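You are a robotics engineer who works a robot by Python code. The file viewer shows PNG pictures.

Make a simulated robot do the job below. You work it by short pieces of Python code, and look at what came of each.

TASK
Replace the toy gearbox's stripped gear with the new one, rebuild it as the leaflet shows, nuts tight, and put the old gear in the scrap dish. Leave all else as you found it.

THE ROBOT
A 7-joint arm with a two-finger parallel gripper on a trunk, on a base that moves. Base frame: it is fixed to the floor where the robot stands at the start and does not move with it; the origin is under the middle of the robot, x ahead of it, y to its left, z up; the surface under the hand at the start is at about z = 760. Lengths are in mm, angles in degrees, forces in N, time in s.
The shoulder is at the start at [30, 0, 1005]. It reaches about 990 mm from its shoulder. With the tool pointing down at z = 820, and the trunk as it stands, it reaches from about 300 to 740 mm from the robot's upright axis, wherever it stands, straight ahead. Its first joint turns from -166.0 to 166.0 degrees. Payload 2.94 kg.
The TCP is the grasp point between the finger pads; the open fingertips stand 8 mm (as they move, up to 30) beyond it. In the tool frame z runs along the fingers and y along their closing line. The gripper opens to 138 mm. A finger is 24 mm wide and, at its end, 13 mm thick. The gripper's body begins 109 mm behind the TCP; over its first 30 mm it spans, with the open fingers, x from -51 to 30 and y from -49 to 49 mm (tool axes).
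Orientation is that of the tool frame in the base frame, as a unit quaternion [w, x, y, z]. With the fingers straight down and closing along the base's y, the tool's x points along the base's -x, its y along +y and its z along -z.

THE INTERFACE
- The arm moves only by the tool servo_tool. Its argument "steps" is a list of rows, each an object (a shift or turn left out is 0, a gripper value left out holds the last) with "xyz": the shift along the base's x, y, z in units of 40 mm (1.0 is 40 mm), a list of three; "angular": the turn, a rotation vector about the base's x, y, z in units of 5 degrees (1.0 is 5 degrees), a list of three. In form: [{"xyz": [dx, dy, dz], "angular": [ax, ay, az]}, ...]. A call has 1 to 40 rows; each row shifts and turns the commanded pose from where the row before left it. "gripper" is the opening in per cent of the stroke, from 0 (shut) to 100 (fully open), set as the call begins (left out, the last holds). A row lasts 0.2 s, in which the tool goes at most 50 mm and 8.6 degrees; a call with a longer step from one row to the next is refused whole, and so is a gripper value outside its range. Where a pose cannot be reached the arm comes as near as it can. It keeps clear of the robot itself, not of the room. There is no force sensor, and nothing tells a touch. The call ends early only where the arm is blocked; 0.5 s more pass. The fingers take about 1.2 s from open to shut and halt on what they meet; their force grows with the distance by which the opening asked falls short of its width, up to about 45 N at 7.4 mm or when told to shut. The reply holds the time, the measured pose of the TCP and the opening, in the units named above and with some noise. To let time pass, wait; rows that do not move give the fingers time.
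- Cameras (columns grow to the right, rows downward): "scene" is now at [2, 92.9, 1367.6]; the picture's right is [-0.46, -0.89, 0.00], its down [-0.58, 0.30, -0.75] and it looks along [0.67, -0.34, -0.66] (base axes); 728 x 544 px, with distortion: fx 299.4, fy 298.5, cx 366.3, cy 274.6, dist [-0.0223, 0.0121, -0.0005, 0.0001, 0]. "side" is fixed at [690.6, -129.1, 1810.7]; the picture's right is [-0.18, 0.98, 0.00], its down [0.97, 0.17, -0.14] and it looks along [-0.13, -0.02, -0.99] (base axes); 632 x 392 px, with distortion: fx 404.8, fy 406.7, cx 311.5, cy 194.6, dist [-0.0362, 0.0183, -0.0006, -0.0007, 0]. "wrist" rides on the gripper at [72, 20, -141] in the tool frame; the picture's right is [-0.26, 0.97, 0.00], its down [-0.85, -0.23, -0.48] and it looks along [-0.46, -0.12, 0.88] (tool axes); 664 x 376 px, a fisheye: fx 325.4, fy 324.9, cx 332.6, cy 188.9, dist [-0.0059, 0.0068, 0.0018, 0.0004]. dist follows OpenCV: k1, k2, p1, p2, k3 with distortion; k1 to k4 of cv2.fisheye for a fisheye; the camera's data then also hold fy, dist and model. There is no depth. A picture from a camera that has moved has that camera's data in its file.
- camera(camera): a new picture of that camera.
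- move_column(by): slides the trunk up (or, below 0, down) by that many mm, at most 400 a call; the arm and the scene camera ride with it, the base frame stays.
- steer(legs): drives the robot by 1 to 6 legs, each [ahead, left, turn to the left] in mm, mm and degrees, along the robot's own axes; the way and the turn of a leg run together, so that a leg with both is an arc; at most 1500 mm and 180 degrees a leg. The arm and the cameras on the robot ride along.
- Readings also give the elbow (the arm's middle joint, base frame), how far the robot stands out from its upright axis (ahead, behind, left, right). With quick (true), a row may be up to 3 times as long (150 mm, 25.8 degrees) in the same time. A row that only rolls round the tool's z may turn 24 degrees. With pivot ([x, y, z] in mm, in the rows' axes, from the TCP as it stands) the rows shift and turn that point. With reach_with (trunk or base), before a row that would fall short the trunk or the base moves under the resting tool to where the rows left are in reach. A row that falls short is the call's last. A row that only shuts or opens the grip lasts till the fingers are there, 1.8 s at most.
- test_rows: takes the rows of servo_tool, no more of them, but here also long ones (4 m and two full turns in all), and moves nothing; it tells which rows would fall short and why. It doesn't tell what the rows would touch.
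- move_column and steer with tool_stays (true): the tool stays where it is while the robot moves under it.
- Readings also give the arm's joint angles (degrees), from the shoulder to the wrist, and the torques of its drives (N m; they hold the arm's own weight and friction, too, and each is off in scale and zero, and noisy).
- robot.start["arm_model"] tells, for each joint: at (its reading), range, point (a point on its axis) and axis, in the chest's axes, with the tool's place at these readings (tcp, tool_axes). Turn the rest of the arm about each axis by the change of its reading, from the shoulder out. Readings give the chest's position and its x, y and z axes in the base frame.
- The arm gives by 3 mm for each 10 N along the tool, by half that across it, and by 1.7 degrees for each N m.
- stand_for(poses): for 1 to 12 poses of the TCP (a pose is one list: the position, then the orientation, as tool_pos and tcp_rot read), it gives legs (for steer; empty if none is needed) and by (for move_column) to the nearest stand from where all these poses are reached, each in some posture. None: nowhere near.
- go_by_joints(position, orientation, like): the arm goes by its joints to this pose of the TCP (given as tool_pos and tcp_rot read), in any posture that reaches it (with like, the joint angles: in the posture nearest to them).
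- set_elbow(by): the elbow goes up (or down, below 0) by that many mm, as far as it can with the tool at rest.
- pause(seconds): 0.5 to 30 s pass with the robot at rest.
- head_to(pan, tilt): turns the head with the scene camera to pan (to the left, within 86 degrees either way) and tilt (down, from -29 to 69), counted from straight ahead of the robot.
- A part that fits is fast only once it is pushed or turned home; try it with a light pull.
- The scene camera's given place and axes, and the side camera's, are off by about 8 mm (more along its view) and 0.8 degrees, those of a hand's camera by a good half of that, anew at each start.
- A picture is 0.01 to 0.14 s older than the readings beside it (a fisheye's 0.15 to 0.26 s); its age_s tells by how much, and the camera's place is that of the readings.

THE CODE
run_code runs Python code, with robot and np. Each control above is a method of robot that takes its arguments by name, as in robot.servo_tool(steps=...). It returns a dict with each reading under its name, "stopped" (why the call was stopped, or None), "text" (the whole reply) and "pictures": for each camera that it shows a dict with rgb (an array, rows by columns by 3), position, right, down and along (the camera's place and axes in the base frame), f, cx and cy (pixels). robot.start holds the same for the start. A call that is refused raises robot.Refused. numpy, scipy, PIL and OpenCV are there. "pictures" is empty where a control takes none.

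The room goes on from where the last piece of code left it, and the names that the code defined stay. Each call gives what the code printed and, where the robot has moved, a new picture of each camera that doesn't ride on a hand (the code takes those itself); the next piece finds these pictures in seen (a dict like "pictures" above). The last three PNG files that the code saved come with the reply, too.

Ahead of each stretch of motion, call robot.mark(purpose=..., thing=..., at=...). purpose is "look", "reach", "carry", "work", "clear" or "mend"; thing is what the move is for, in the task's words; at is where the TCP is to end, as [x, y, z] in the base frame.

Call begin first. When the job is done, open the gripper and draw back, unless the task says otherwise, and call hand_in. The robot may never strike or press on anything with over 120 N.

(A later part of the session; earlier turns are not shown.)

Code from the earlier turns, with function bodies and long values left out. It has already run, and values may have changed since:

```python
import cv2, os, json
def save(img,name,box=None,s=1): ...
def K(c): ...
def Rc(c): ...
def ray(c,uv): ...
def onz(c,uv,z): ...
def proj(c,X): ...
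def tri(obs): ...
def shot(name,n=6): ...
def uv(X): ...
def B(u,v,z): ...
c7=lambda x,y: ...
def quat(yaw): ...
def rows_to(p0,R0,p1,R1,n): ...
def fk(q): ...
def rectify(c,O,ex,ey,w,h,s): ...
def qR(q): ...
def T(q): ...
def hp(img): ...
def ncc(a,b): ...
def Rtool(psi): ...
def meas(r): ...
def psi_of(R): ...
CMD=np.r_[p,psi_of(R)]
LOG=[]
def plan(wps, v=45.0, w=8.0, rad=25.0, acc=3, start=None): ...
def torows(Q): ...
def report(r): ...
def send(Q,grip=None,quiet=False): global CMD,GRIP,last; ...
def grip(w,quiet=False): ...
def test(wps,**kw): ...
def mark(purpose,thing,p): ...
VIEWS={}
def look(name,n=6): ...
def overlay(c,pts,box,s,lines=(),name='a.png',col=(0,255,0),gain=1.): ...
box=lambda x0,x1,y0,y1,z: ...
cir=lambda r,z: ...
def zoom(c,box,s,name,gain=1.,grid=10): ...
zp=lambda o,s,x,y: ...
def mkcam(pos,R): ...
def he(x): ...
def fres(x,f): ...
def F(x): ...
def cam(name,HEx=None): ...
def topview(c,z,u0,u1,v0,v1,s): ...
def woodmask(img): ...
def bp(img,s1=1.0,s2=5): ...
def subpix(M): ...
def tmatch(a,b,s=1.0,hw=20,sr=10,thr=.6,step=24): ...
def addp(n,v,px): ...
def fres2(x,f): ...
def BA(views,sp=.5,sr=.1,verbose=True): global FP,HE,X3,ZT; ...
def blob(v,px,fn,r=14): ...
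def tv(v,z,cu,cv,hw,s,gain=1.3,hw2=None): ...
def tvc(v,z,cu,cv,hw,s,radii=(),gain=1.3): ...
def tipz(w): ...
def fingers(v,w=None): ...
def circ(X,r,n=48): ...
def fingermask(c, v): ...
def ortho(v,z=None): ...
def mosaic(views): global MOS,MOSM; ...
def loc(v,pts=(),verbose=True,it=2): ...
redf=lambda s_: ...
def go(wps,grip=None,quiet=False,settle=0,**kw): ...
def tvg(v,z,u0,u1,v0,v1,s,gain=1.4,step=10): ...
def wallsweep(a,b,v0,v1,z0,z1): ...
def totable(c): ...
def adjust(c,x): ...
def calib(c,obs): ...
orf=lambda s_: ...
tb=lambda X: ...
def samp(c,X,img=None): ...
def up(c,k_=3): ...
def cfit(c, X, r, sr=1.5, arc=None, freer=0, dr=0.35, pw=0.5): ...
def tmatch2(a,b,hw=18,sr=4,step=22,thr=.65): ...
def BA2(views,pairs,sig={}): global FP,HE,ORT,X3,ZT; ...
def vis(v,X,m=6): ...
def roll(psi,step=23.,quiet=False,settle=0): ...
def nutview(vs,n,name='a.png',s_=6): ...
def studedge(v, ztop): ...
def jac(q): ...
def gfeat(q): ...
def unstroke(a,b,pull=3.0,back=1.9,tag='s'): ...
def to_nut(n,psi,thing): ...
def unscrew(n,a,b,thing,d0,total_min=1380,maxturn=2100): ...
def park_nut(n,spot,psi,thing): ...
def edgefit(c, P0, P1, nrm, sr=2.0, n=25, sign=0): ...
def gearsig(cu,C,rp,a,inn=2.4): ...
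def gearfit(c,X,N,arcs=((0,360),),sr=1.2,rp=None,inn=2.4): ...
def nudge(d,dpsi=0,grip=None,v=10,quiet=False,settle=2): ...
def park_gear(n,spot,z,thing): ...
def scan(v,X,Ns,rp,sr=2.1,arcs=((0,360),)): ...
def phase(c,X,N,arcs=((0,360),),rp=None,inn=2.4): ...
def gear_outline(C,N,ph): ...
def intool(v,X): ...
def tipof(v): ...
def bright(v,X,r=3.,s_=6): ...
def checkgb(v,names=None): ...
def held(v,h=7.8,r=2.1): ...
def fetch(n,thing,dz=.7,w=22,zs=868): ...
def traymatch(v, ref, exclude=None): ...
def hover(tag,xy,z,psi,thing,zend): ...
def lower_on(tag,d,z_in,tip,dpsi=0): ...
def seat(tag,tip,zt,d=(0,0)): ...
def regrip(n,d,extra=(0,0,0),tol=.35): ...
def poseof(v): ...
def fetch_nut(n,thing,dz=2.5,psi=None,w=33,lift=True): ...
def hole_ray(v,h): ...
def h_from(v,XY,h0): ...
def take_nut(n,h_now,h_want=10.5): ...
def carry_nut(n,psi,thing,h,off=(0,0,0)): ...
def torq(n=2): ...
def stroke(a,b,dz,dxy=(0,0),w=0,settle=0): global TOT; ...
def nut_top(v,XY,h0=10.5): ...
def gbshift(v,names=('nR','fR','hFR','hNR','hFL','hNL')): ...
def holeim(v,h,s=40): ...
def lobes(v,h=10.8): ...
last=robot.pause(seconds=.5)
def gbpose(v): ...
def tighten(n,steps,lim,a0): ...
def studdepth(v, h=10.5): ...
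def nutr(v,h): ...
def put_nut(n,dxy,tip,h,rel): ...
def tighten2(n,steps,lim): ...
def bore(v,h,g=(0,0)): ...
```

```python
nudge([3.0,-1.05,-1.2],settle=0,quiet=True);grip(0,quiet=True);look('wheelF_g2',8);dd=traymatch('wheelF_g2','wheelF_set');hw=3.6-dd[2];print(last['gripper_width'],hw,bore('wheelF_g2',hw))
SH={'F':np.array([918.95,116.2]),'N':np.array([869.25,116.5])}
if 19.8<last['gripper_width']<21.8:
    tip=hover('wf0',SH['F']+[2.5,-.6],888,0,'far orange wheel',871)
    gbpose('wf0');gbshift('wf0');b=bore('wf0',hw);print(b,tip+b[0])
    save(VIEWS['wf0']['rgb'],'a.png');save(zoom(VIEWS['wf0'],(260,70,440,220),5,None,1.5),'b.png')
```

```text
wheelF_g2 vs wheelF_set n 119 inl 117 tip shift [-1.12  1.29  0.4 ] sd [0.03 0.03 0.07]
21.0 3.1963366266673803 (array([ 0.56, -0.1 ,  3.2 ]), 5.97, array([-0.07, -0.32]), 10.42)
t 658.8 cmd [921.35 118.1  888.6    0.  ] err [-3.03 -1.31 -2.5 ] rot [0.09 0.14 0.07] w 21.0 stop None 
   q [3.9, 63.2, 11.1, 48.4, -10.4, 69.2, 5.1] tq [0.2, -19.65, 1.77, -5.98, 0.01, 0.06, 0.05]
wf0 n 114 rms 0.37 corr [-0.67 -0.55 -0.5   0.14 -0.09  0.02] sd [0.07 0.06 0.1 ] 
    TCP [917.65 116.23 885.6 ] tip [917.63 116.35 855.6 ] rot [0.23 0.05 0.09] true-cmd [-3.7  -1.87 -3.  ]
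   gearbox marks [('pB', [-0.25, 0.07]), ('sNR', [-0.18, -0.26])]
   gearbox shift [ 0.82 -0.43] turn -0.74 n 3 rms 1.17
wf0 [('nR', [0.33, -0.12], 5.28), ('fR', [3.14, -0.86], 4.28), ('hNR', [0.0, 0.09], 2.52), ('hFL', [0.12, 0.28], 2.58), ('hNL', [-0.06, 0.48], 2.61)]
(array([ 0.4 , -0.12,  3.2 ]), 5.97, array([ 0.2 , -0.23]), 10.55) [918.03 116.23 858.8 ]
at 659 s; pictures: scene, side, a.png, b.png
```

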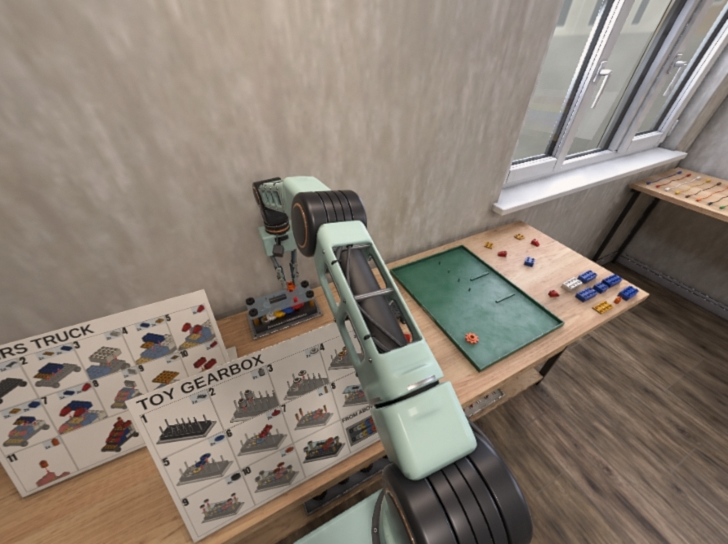

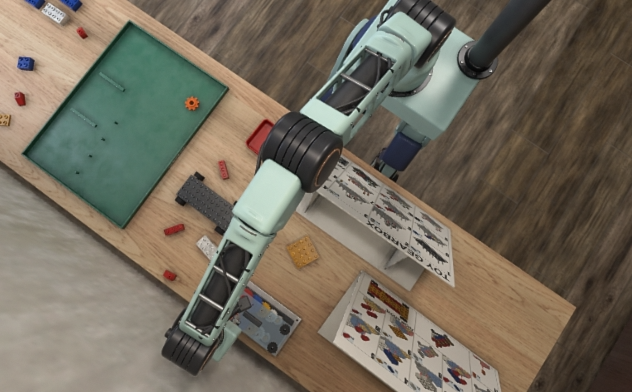

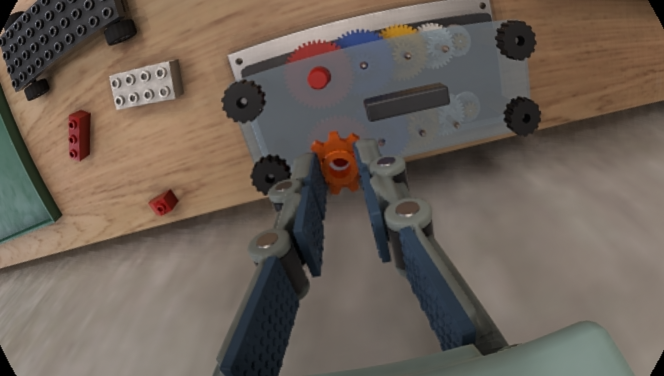

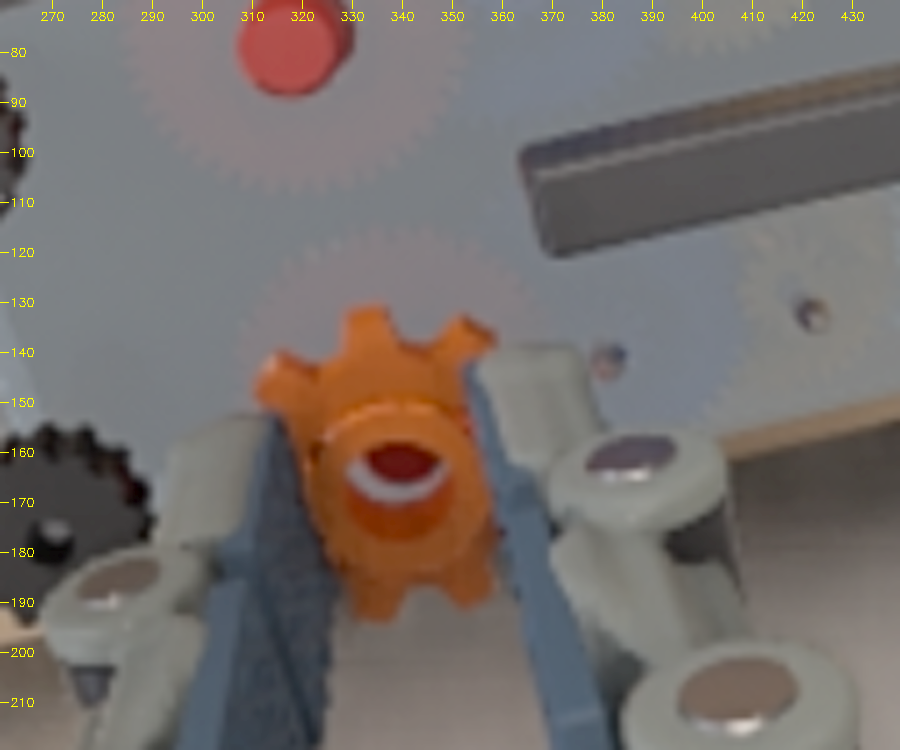

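```python
free=last['joint torques'][1]
go([(CMD[0]+.9,CMD[1]+.1,CMD[2]-1,0,3),(CMD[0]+.9,CMD[1]+.1,CMD[2]-6.2,0,3)],settle=2)
look('wf1',8);tip=loc('wf1');b=bore('wf1',hw);print(b,tip+b[0]);checkgb('wf1')
save(zoom(VIEWS['wf1'],(260,70,440,220),5,None,1.5),'b.png')
```

```text
t 659.9 cmd [922.25 118.2  882.4    0.  ] err [-3.63 -0.39 -2.3 ] rot [0.09 0.14 0.18] w 21.0 stop None 
   q [3.8, 64.0, 11.1, 47.7, -10.4, 69.1, 5.1] tq [0.1, -19.15, 1.76, -6.0, -0.03, 0.01, 0.09]
wf1 n 107 rms 0.41 corr [ 0.6  -0.69  0.85  0.18 -0.11 -0.07] sd [0.07 0.06 0.11] 
    TCP [919.22 117.12 880.95] tip [919.2  117.26 850.95] rot [0.26 0.03 0.11] true-cmd [-3.03 -1.08 -1.45]
(array([ 0.51, -0.08,  3.2 ]), 6.0, array([ 0.36, -0.46]), 10.74) [919.71 117.18 854.15]
   gearbox marks [('pB', [-0.14, 0.06]), ('sNR', [-0.1, -0.29]), ('sNL', [-0.0, 1.87])]
at 660 s; pictures: scene, side, b.png
```

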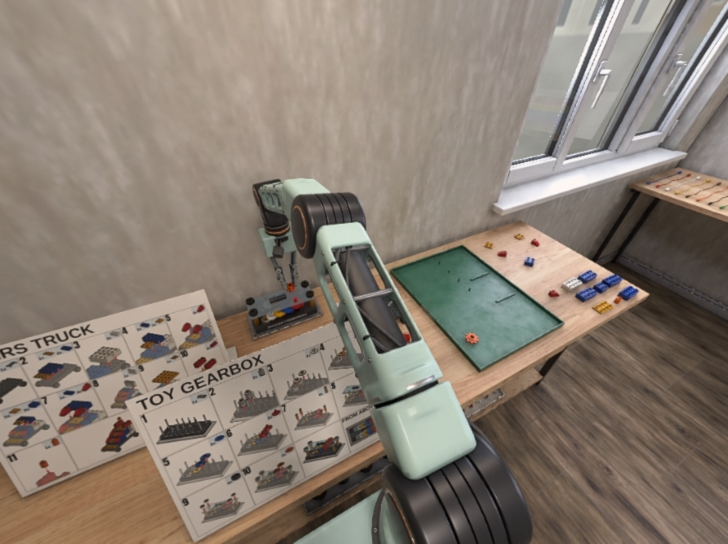

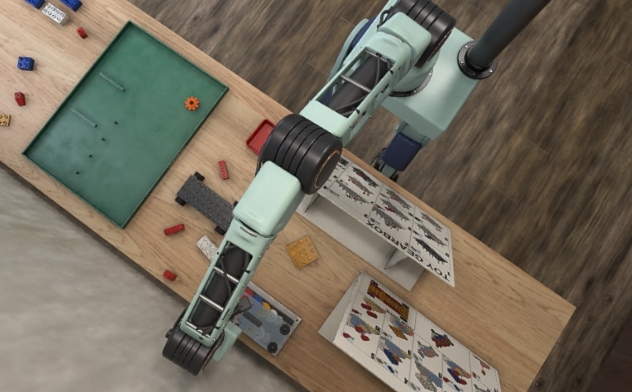

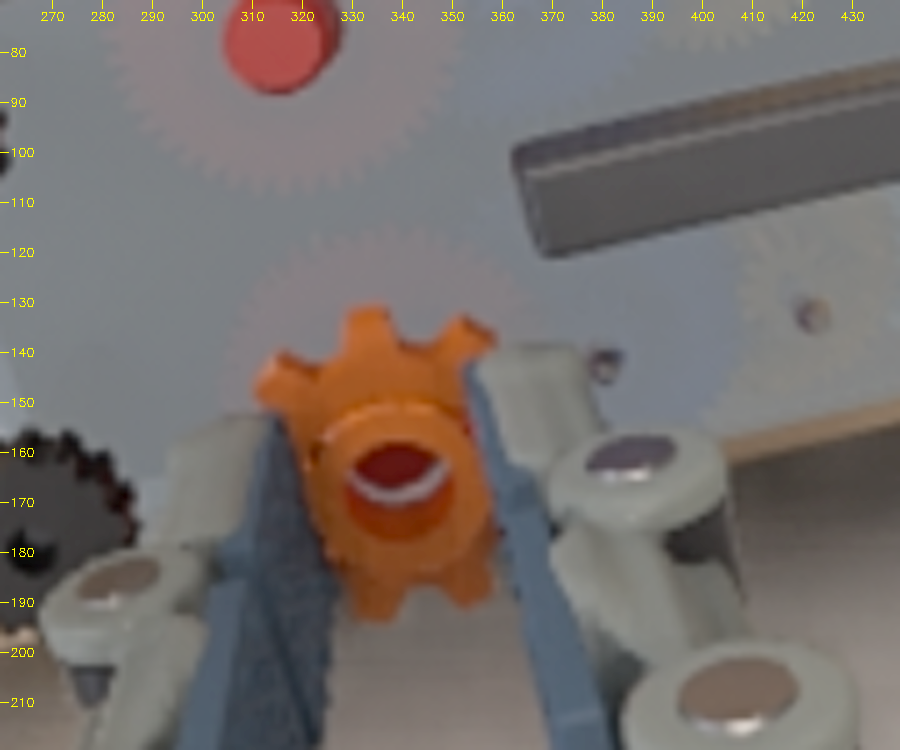

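```python
go([(CMD[0]-.55,CMD[1]-.75,CMD[2]-.6,0,2),(CMD[0]-.55,CMD[1]-.75,CMD[2]-9.6,0,3)],settle=2)
look('wf2',8);tip=loc('wf2');b=bore('wf2',hw);print(b,tip+b[0]);checkgb('wf2')
save(np.hstack([zoom(VIEWS[v],(280,100,400,210),5,None,1.5) for v in('wheelF_g','wf2')]),'a.png')
```

```text
t 661.2 cmd [921.7  117.45 872.8    0.  ] err [-3.66  0.42 -1.8 ] rot [0.11 0.03 0.18] w 21.0 stop None 
   q [3.8, 64.5, 11.0, 48.3, -10.4, 68.0, 5.2] tq [0.25, -19.59, 1.7, -5.74, 0.01, 0.14, 0.07]
wf2 n 104 rms 0.40 corr [ 0.62 -0.88  0.16  0.15 -0.03 -0.07] sd [0.07 0.06 0.1 ] 
    TCP [918.65 116.98 871.16] tip [918.65 117.12 841.16] rot [ 0.27 -0.01  0.11] true-cmd [-3.05 -0.47 -1.64]
(array([ 0.49, -0.05,  3.2 ]), 6.05, array([ 0.18, -0.18]), 10.5) [919.14 117.07 844.36]
   gearbox marks [('pB', [-0.24, -0.01]), ('sNR', [-0.25, -0.41])]
at 661 s; pictures: scene, side, a.png
```

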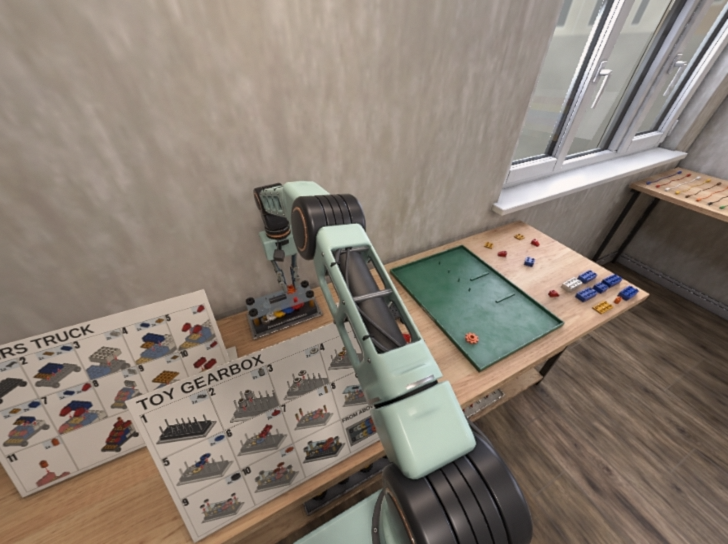

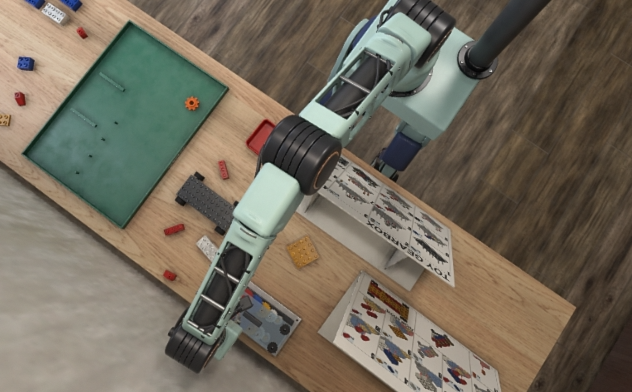

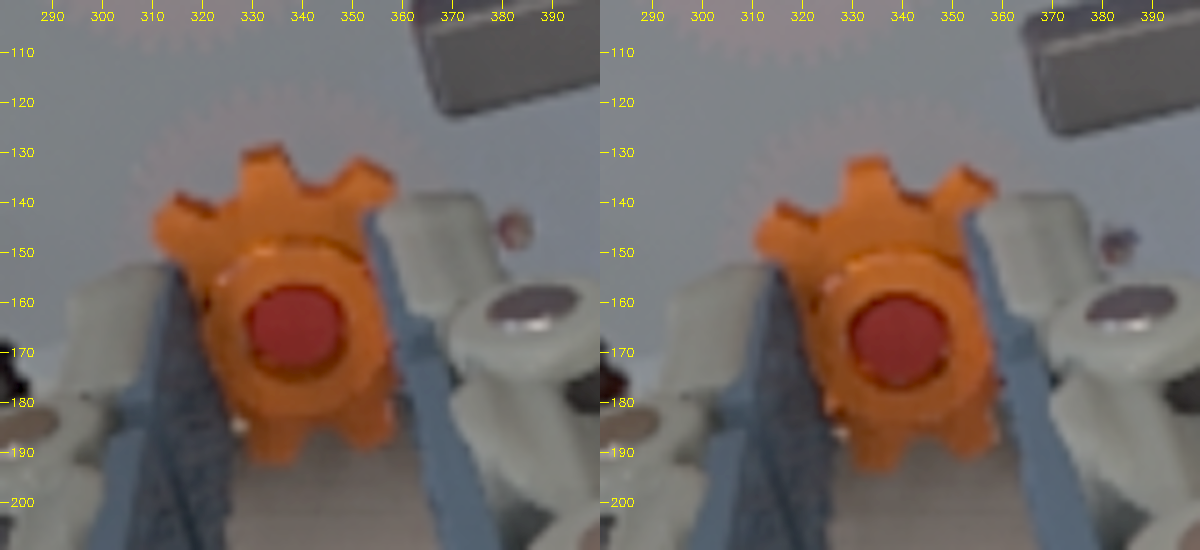

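```python
mark('work','far orange wheel',(919,117,870))
nudge([0,-.3,-2.5],v=3)
look('wf3',8);tip=loc('wf3');b=bore('wf3',hw);print(b,tip+b[0]);checkgb('wf3')
save(np.hstack([zoom(VIEWS[v],(280,100,400,210),5,None,1.5) for v in('wheelF_g','wf3')]),'a.png')
```

```text
t 661.9 cmd [921.7  117.15 870.3    0.  ] err [-2.37  0.55  0.  ] rot [0.22 0.05 0.18] w 21.0 stop None 
   q [3.9, 64.7, 11.0, 48.1, -10.4, 68.0, 5.0] tq [0.52, -17.35, 1.14, -4.89, -0.19, -0.1, 0.07]
wf3 n 104 rms 0.39 corr [-0.33 -1.4   0.36  0.14 -0.07 -0.05] sd [0.07 0.06 0.1 ] 
    TCP [919.   116.3  870.66] tip [919.01 116.49 840.66] rot [ 0.36 -0.02  0.13] true-cmd [-2.7  -0.85  0.36]
(array([ 0.5 , -0.06,  3.2 ]), 6.05, array([ 0.18, -0.22]), 10.53) [919.51 116.43 843.86]
   gearbox marks [('sNR', [-0.15, -0.32])]
at 662 s; pictures: scene, side, a.png
```

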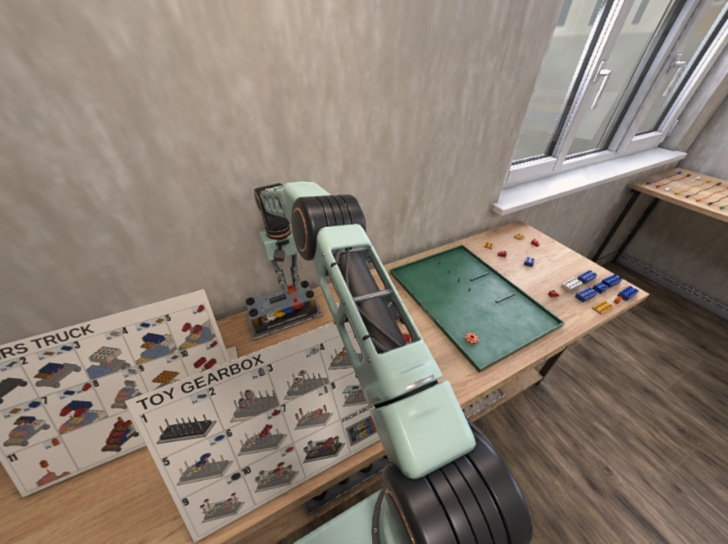

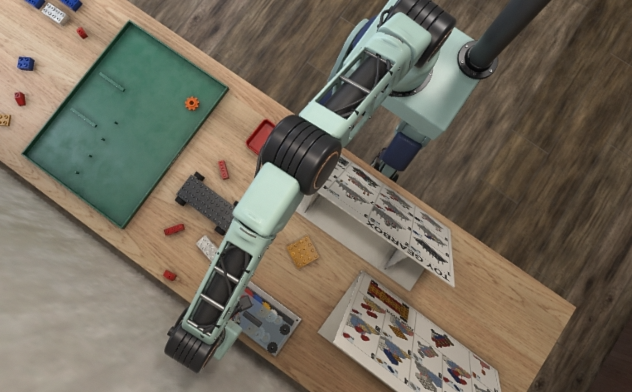

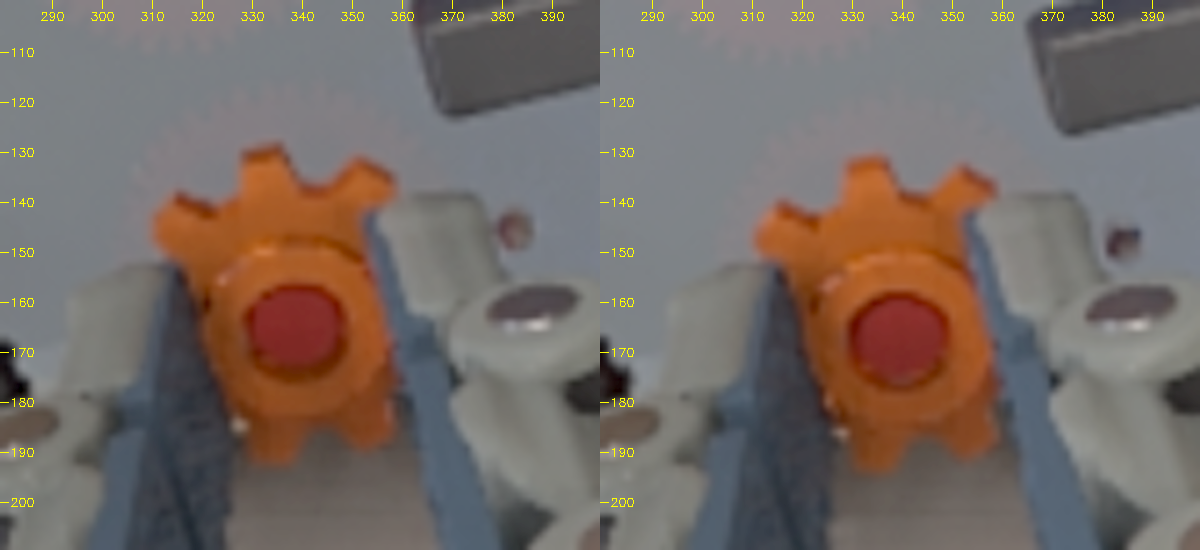

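```python
ims=[]
for v,X in(('w4',(868.2,115.4)),('w5',(868.2,115.4)),('w4',(918.6,116.0)),('w5',(918.6,116.0)),('wheelN_up',(918.6,116.0)),('w9',(918.6,116)),('wheelF_g',(919,116.5)),('wf3',(919,116.4))):
    X=np.array([*X,844.3]);Y,r=cfit(v,X,10.4,sr=1.8,freer=.3,dr=.4);Yb,rb=cfit(v,Y,6.05,sr=.6,dr=.35);Ys,rs=cfit(v,Y,4.8,sr=1.2,dr=.3,freer=.2)
    c=cam(v);px=proj(c,Y);g=np.ravel(onz(c,px,845.3))[:2]-Y[:2]
    print(v,'hub',Y[:2],round(r,2),'bore',(Yb-Y)[:2],'shaft',(Ys-Y)[:2],round(rs,2),'per mm up',g)
    im=topview(c,844.3,Y[0]-20,Y[0]+20,Y[1]-20,Y[1]+20,7.5).copy();cv2.putText(im,v,(2,14),0,.5,(255,255,0));ims.append(im)
save(np.vstack([np.hstack(ims[:4]),np.hstack(ims[4:])]),'a.png')
```

```text
w4 hub [868.9  116.22] 10.33 bore [0.3  0.05] shaft [0.19 0.07] 4.74 per mm up [-0.33 -0.18]
w5 hub [868.56 115.33] 10.3 bore [0.43 0.25] shaft [0.37 0.21] 4.93 per mm up [-0.39 -0.22]
w4 hub [918.38 116.88] 10.03 bore [ 0.74 -0.05] shaft [-0.05 -0.33] 5.45 per mm up [-0.59 -0.19]
w5 hub [919.19 115.87] 10.62 bore [-0.66 -0.53] shaft [-1.57  0.63] 4.81 per mm up [-0.69 -0.23]
wheelN_up hub [916.45 115.61] 10.85 bore [2.34 4.47] shaft [-1.52  1.11] 4.17 per mm up [-0.62 -0.19]
w9 hub [918.87 116.46] 10.53 bore [0.18 0.05] shaft [0.08 0.91] 5.35 per mm up [-0.41  0.08]
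wheelF_g hub [918.75 116.66] 10.48 bore [0.29 0.1 ] shaft [-0.68  0.68] 5.07 per mm up [-0.44  0.09]
wf3 hub [919.   116.31] 10.51 bore [0.32 0.15] shaft [0.32 0.25] 4.99 per mm up [-0.44  0.09]
at 662 s; pictures: a.png
```

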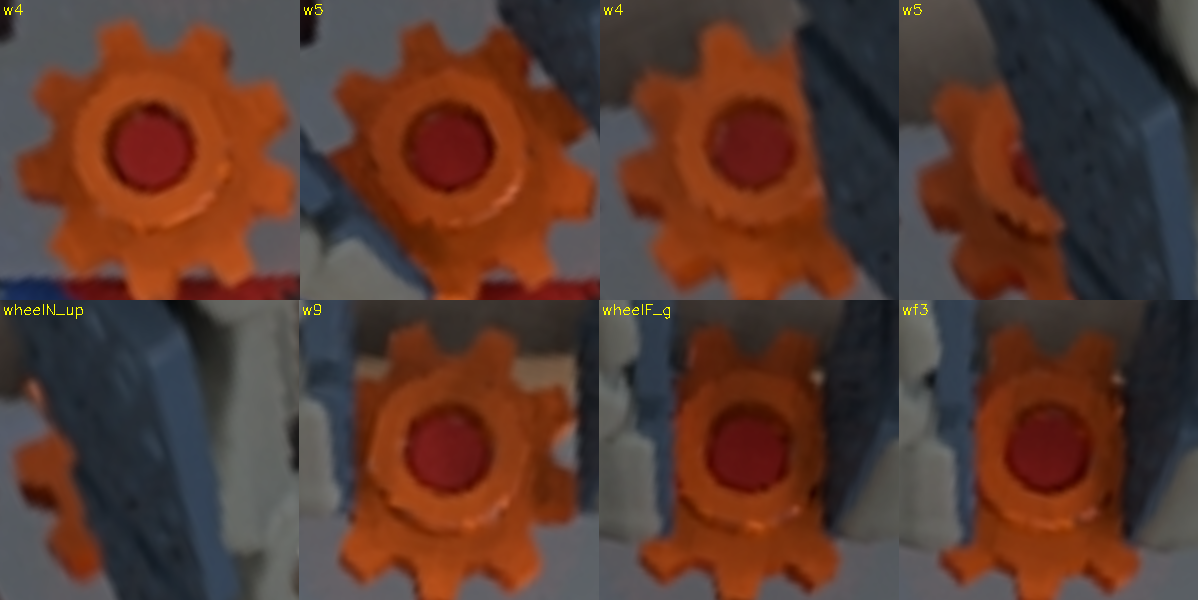

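```python
mark('clear','far orange wheel',(919,117,892))
nudge([0,0,1.8],grip=28,settle=1,quiet=True)
look('wf4',8);loc('wf4')
VIEWS['wheelN_set']=VIEWS['w8']
fetch_nut('wheelN','near orange wheel',dz=4.5,w=30)
d=traymatch('wheelN_f','wheelN_set');b=bore('wheelN_f',4.1-d[2],-d[:2]+[.4,.3]);print(b)
save(np.hstack([zoom(VIEWS[v],(280,100,400,210),5,None,1.5) for v in('wheelN_set','wheelN_f')]),'a.png');save(zoom(VIEWS['wf4'],(280,100,400,210),5,None,1.5),'b.png')
```

```text
wf4 n 104 rms 0.39 corr [-0.35 -1.4   0.02  0.18  0.01 -0.07] sd [0.07 0.06 0.1 ] 
    TCP [918.89 116.26 870.62] tip [918.84 116.29 840.62] rot [0.04 0.1  0.11] true-cmd [-2.81 -0.89 -1.48]
t 666.7 cmd [ 555. -305.  803.   40.] err [-3.09  0.54 -2.2 ] rot [0.1  0.06 0.07] w 29.5 stop None 
   q [66.4, 48.1, 17.3, 98.3, -21.6, 37.0, -76.8] tq [-0.05, -14.73, 2.25, -4.54, -0.07, -0.08, 0.08]
wheelN_f vs wheelN_set n 18 inl 18 tip shift [-3.2  -0.28  0.55] sd [0.09 0.11 0.09]
(array([4.05, 0.46, 3.55]), 6.01, array([3.58, 0.11]), 10.39)
at 667 s; pictures: scene, side, a.png, b.png
```

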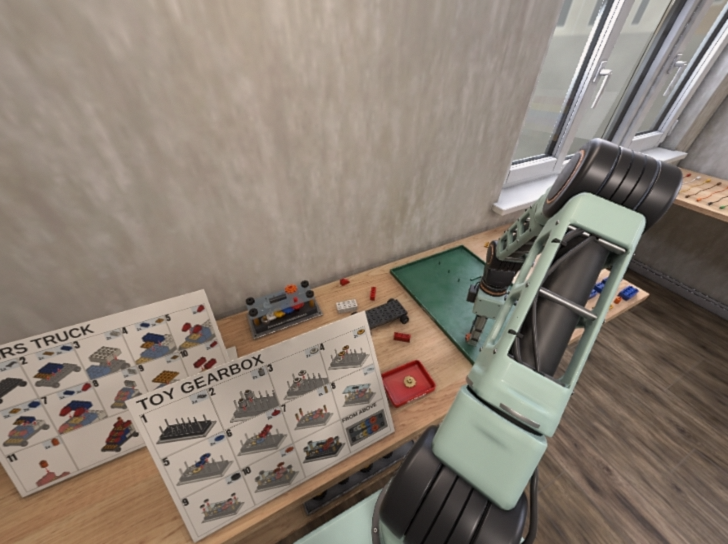

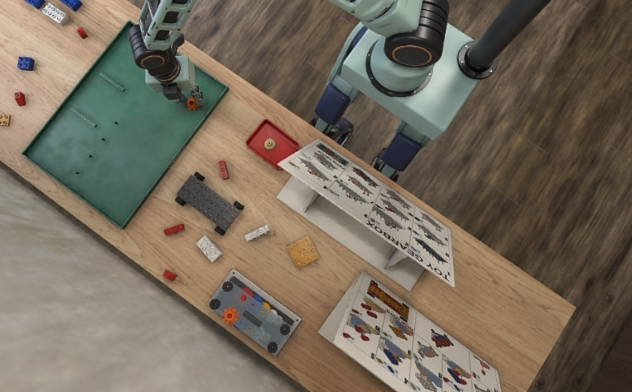

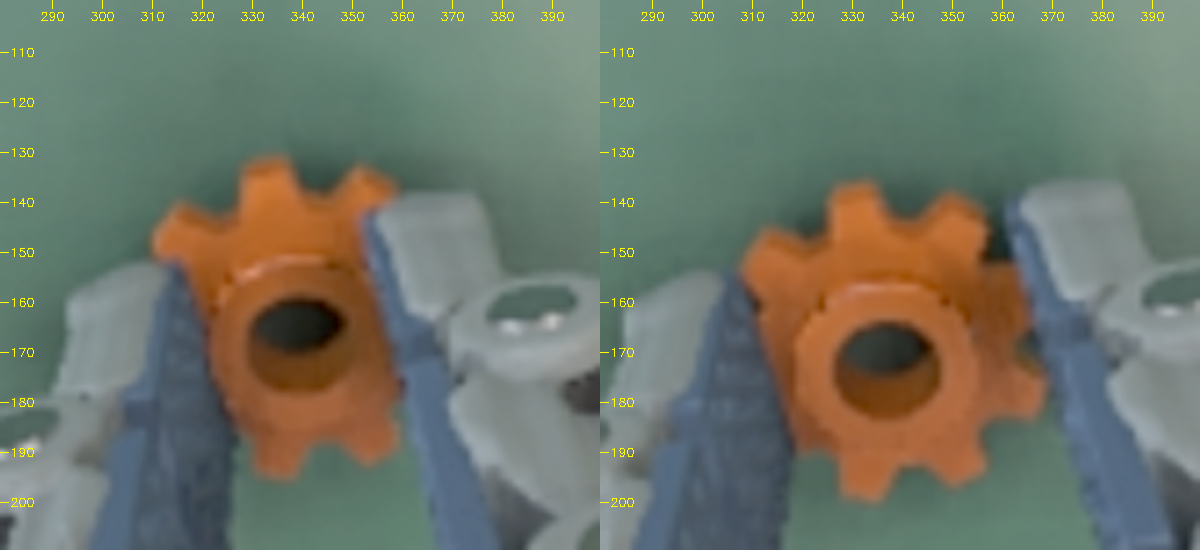

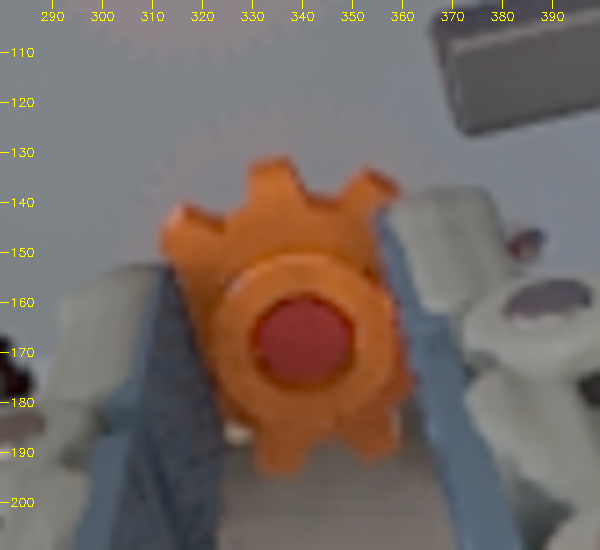

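```python
nudge([3.9,.3,-.5],settle=0,quiet=True);grip(0,quiet=True);look('wheelN_g2',8);dd=traymatch('wheelN_g2','wheelN_f');hw=4.1-d[2]-dd[2];print(last['gripper_width'],hw,bore('wheelN_g2',hw))
if 19.8<last['gripper_width']<21.8:
    tip=hover('wn0',SH['N']+[3.1,-1.3],888,40,'near orange wheel',870)
    gbshift('wn0');b=bore('wn0',hw);print(b,tip+b[0])
    save(VIEWS['wn0']['rgb'],'a.png');save(zoom(VIEWS['wn0'],(260,70,440,220),5,None,1.5),'b.png')
```

```text
wheelN_g2 vs wheelN_f n 35 inl 35 tip shift [ 3.95  0.21 -0.58] sd [0.08 0.11 0.08]
21.0 4.1347752416890895 (array([0.6 , 0.3 , 4.13]), 5.96, array([ 0.21, -0.02]), 10.5)
t 672.0 cmd [872.25 117.7  888.6   40.  ] err [-3.82 -1.78 -1.3 ] rot [ 0.12 -0.19  0.18] w 21.0 stop None 
   q [10.7, 54.1, 20.7, 68.7, -19.1, 60.2, -28.3] tq [0.52, -17.92, 3.12, -5.59, 0.03, 0.03, 0.01]
wn0 n 192 rms 0.46 corr [ 0.38  1.35  0.37 -0.03 -0.02 -0.18] sd [0.05 0.04 0.03] 
    TCP [868.81 117.27 887.67] tip [868.92 117.32 857.67] rot [ 0.1  -0.22 -0.  ] true-cmd [-3.44 -0.43 -0.93]
   gearbox marks []
wn0 [('nR', [0.1, 0.76], 4.35), ('hFR', [-0.75, -2.34], 0.83), ('hNR', [-0.14, -0.1], 2.65), ('hNL', [-0.2, 0.13], 2.36)]
(array([0.52, 0.4 , 4.13]), 6.07, array([0.13, 0.14]), 10.61) [869.44 117.72 861.8 ]
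at 672 s; pictures: scene, side, a.png, b.png
```

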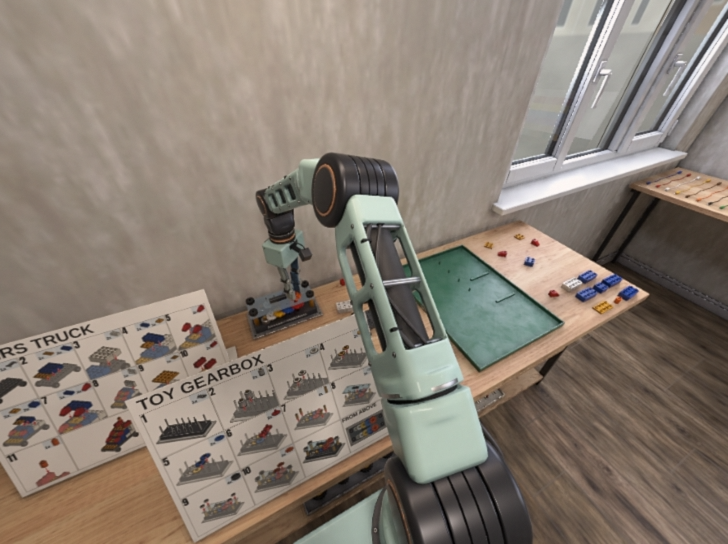

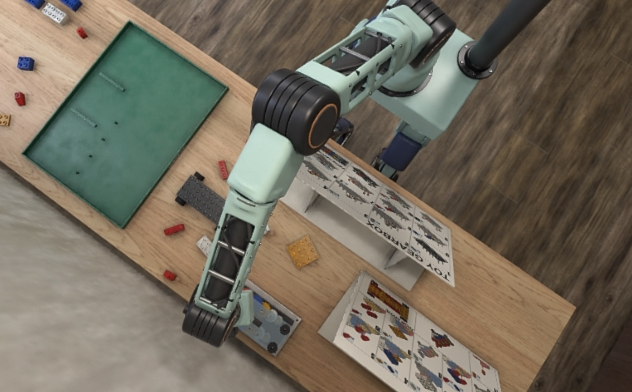

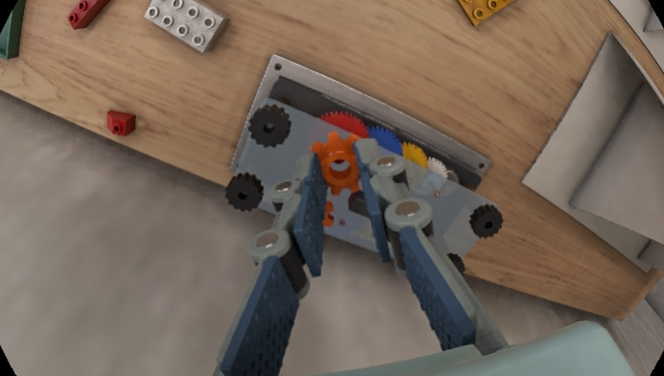

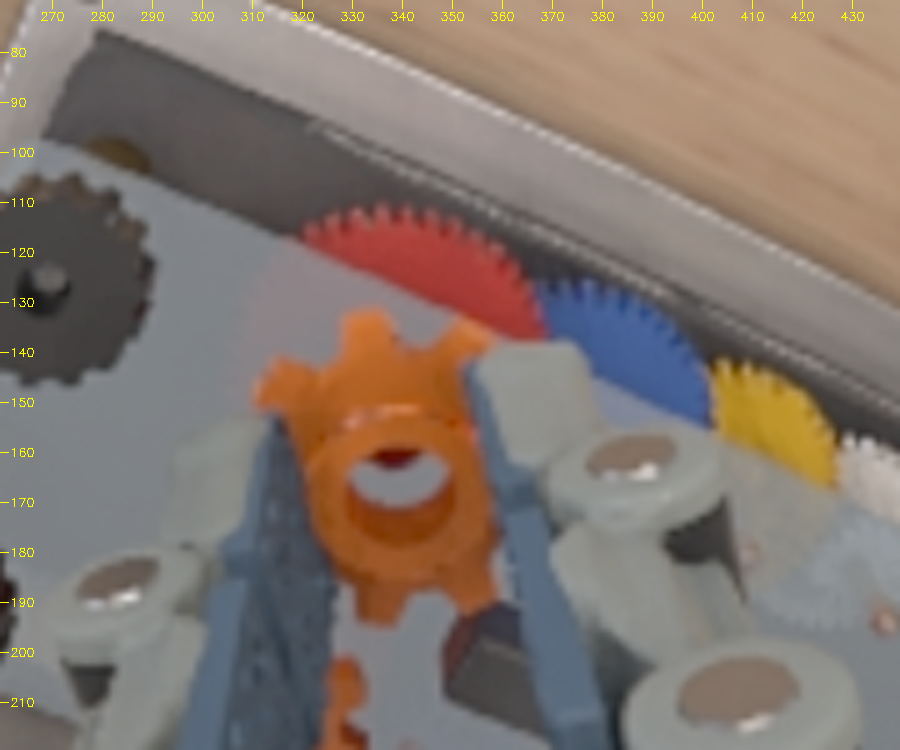

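```python
free=last['joint torques'][1]
go([(CMD[0]-.1,CMD[1]-1.1,CMD[2]-1.2,40,3),(CMD[0]-.1,CMD[1]-1.1,CMD[2]-7.9,40,3)],settle=2)
look('wn1',8);tip=loc('wn1');b=bore('wn1',hw);B=tip+b[0];e=np.array([869.45,116.75])-B[:2];print(b,B,e)
if last['joint torques'][1]-free<1.3 and np.linalg.norm(e)<1.3:
    dz=B[2]-844.2+1.3
    go([(CMD[0]+e[0]*.8,CMD[1]+e[1]*.8,CMD[2]-.6,40,2),(CMD[0]+e[0]*.8,CMD[1]+e[1]*.8,CMD[2]-dz,40,3)],settle=2)
    look('wn2',8);tip=loc('wn2');b=bore('wn2',hw);print(b,tip+b[0])
    save(np.hstack([zoom(VIEWS[v],(280,100,400,210),5,None,1.5) for v in('wheelN_g','wn2')]),'a.png')
```

```text
t 673.0 cmd [872.15 116.6  880.7   40.  ] err [-2.87 -0.61 -2.1 ] rot [ 0.03 -0.25  0.18] w 21.0 stop None 
   q [10.6, 54.9, 20.5, 68.6, -19.2, 59.5, -28.3] tq [0.32, -17.98, 2.79, -5.53, -0.02, -0.02, 0.07]
wn1 n 189 rms 0.46 corr [ 0.19  0.1   0.54  0.12 -0.01 -0.16] sd [0.05 0.04 0.03] 
    TCP [869.47 116.09 879.14] tip [869.61 116.17 849.14] rot [ 0.14 -0.26  0.02] true-cmd [-2.68 -0.51 -1.56]
(array([0.54, 0.4 , 4.13]), 5.98, array([0.18, 0.03]), 10.51) [870.15 116.57 853.27] [-0.7   0.18]
t 674.4 cmd [871.59 116.75 870.33  40.  ] err [-2.89 -0.7  -0.63] rot [ 0.03 -0.25  0.18] w 21.0 stop None 
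   q [10.5, 55.7, 20.3, 68.6, -19.4, 58.7, -28.2] tq [0.47, -16.45, 2.55, -5.12, -0.09, -0.05, 0.04]
wn2 n 188 rms 0.47 corr [ 0.53  0.36  0.26  0.11 -0.01 -0.16] sd [0.04 0.04 0.03] 
    TCP [869.23 116.41 869.96] tip [869.37 116.48 839.96] rot [ 0.13 -0.27  0.03] true-cmd [-2.36 -0.34 -0.38]
(array([0.56, 0.46, 4.13]), 6.09, array([0.21, 0.01]), 10.54) [869.93 116.94 844.09]
at 674 s; pictures: scene, side, a.png
```

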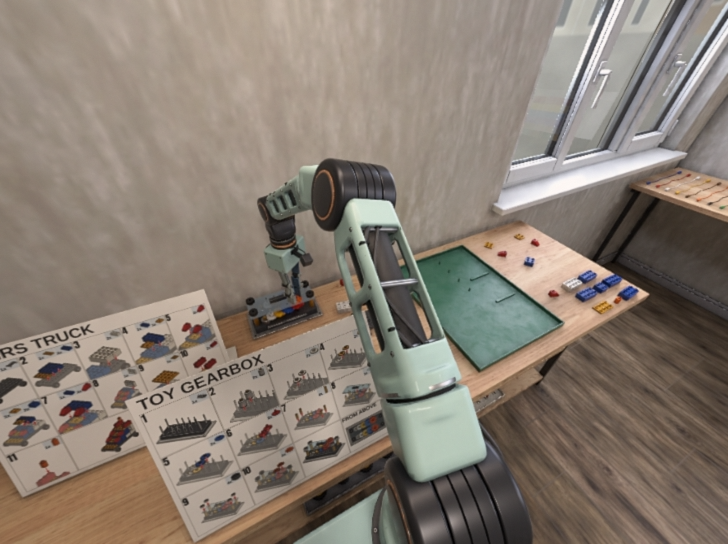

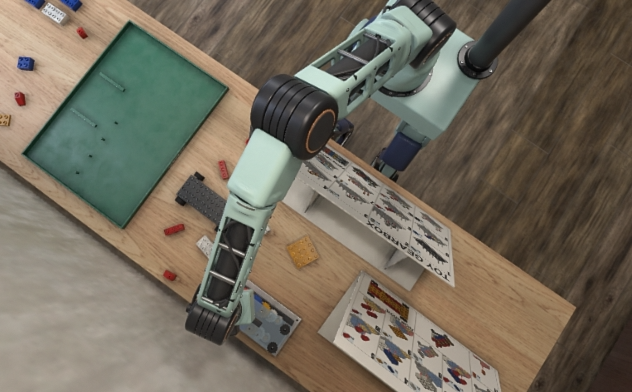

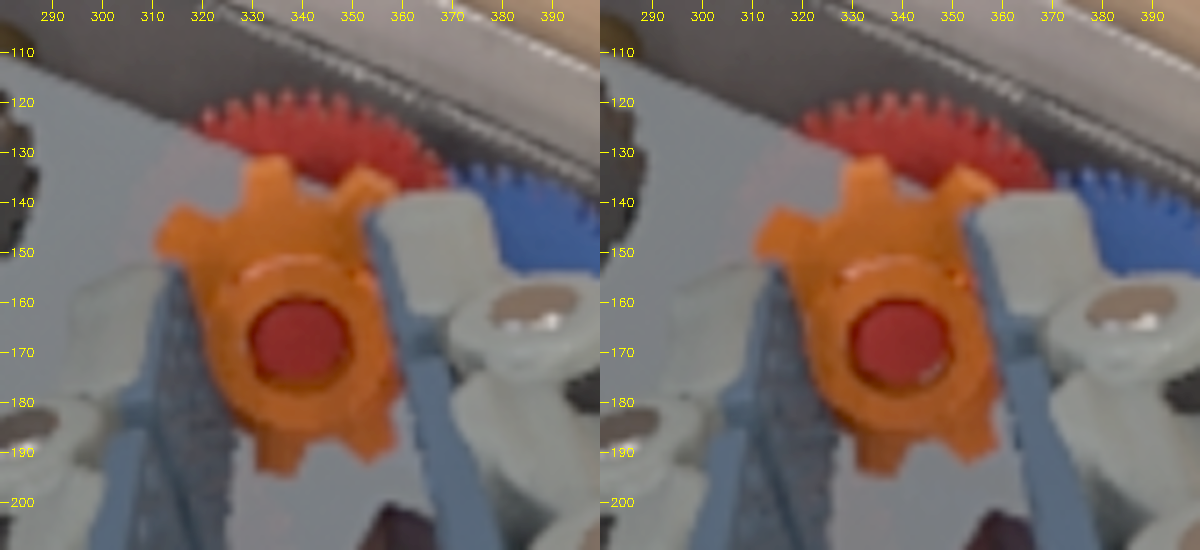

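```python
mark('clear','near orange wheel',(800,20,985))
nudge([0,0,1.3],grip=28,settle=1,quiet=True)
p0=CMD.copy()
go([(p0[0],p0[1],p0[2]+30,40,20),(855,100,935,36),(800,20,985,20)],settle=2,rad=30)
look('end',12);loc('end');gbshift('end')
save(VIEWS['end']['rgb'],'a.png')
def gbv(v,z=838): return topview(cam(v),z,835,955,40,270,4)
save(np.vstack([gbv('w3'),gbv('end')]),'b.png')
s1=shot('side',10);s0=robot.start['pictures']['side']['rgb']
save(np.vstack([cv2.resize(x[:,:520],None,fx=1.6,fy=1.6,interpolation=cv2.INTER_CUBIC) for x in (s0,np.clip(s1['rgb'],0,255).astype(np.uint8))]),'c.png')
```

```text
t 677.3 cmd [800.  20. 985.  20.] err [-2.92  0.58 -2.6 ] rot [0.21 0.09 0.09] w 27.5 stop None 
   q [22.0, 36.7, 19.2, 83.1, -12.7, 62.4, -20.2] tq [0.22, -14.83, 2.16, -6.12, -0.06, 0.11, -0.01]
end n 231 rms 0.50 corr [ 0.48  0.21  0.79 -0.06 -0.18  0.02] sd [0.1  0.08 0.04] 
    TCP [797.56  20.79 983.19] tip [797.6   20.87 953.19] rot [ 0.16 -0.09  0.11] true-cmd [-2.44  0.79 -1.81]
end [('hFR', [0.06, -0.5], 2.19), ('hFL', [3.01, -2.08], 3.56), ('hNL', [-0.14, 0.5], 2.2)]
at 677 s; pictures: scene, side, a.png, b.png, c.png
```

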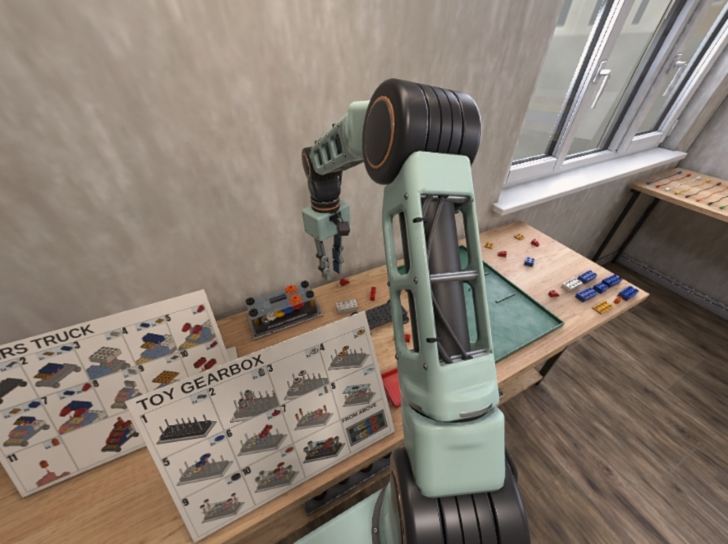

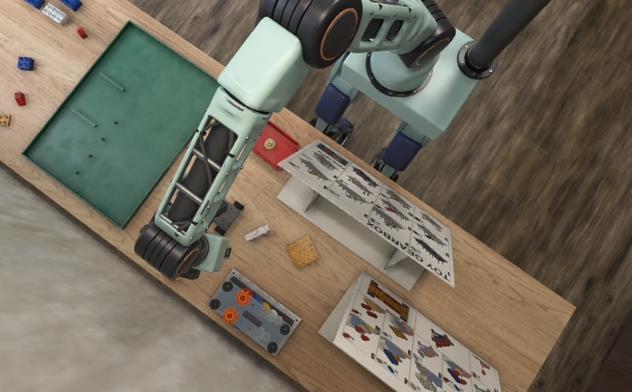

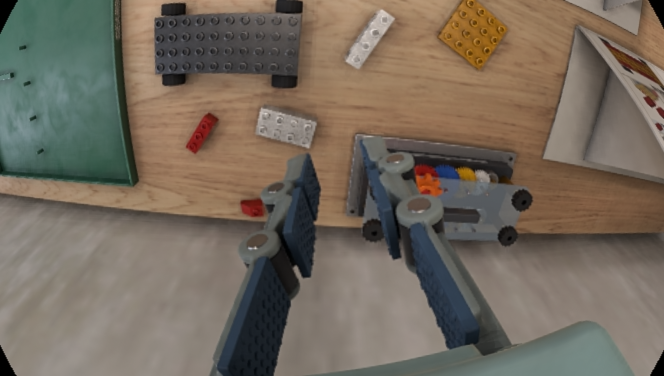

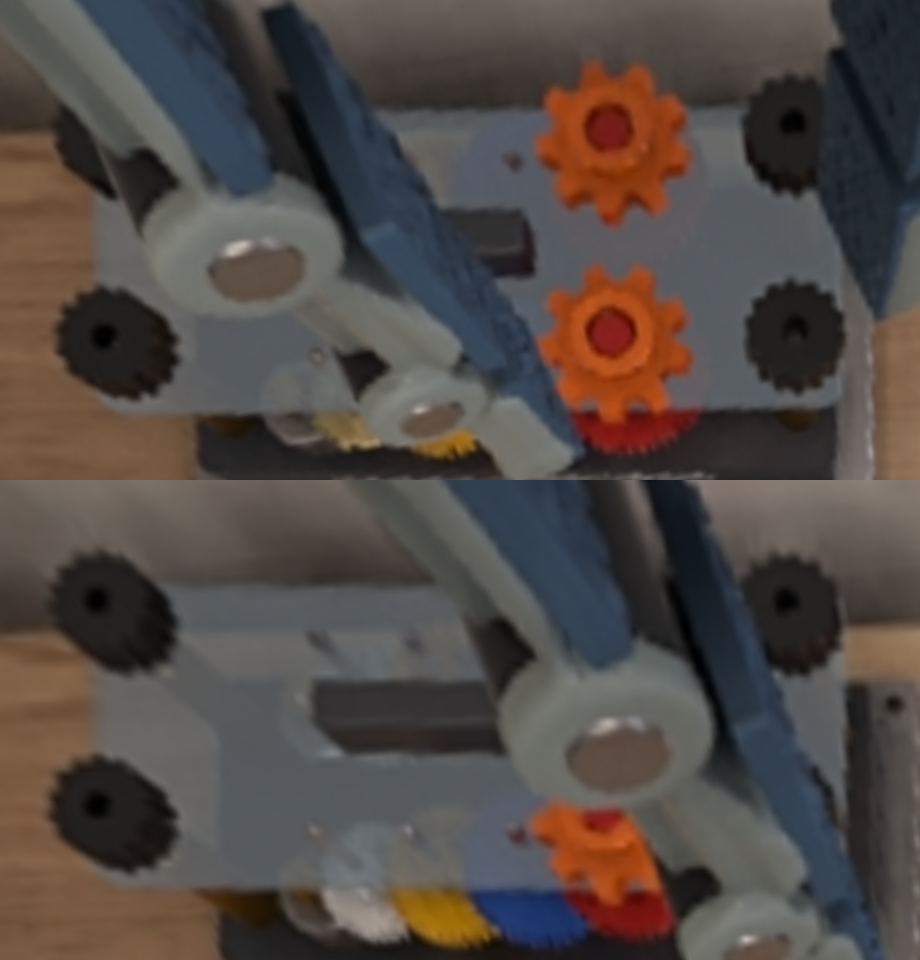

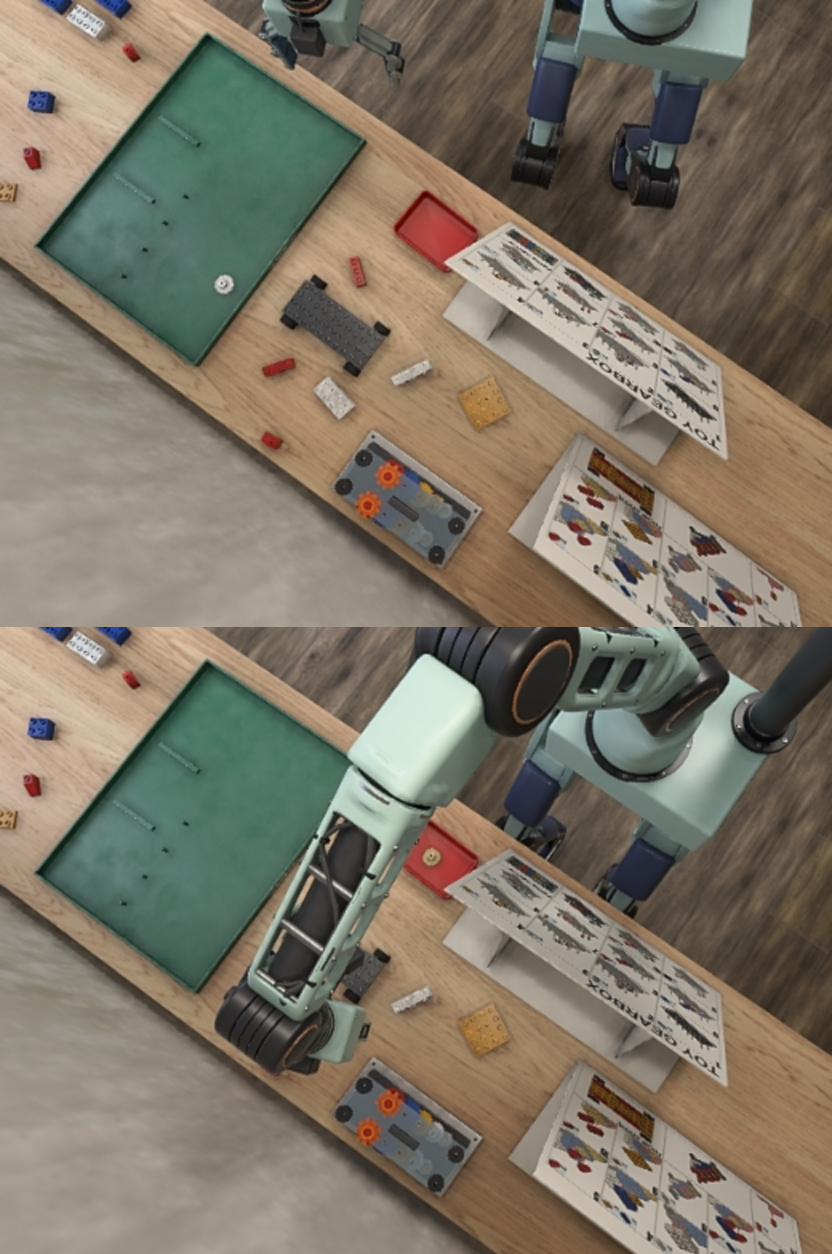

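```python
mark('clear','gearbox',(800,20,985))
grip(138)
s1=shot('side',10)
save(np.hstack([cv2.resize(np.clip(x[255:365,195:315],0,255).astype(np.uint8),None,fx=5,fy=5,interpolation=cv2.INTER_CUBIC) for x in (s0,s1['rgb'])]),'c.png')
```

```text
t 678.7 cmd [800.  20. 985.  20.] err [-2.83  0.39 -2.4 ] rot [0.21 0.09 0.09] w 137.5 stop None 
   q [22.0, 36.7, 19.2, 83.1, -12.7, 62.4, -20.2] tq [0.11, -15.08, 2.2, -5.78, -0.02, 0.02, 0.07]
at 679 s; pictures: scene, side, c.png
```

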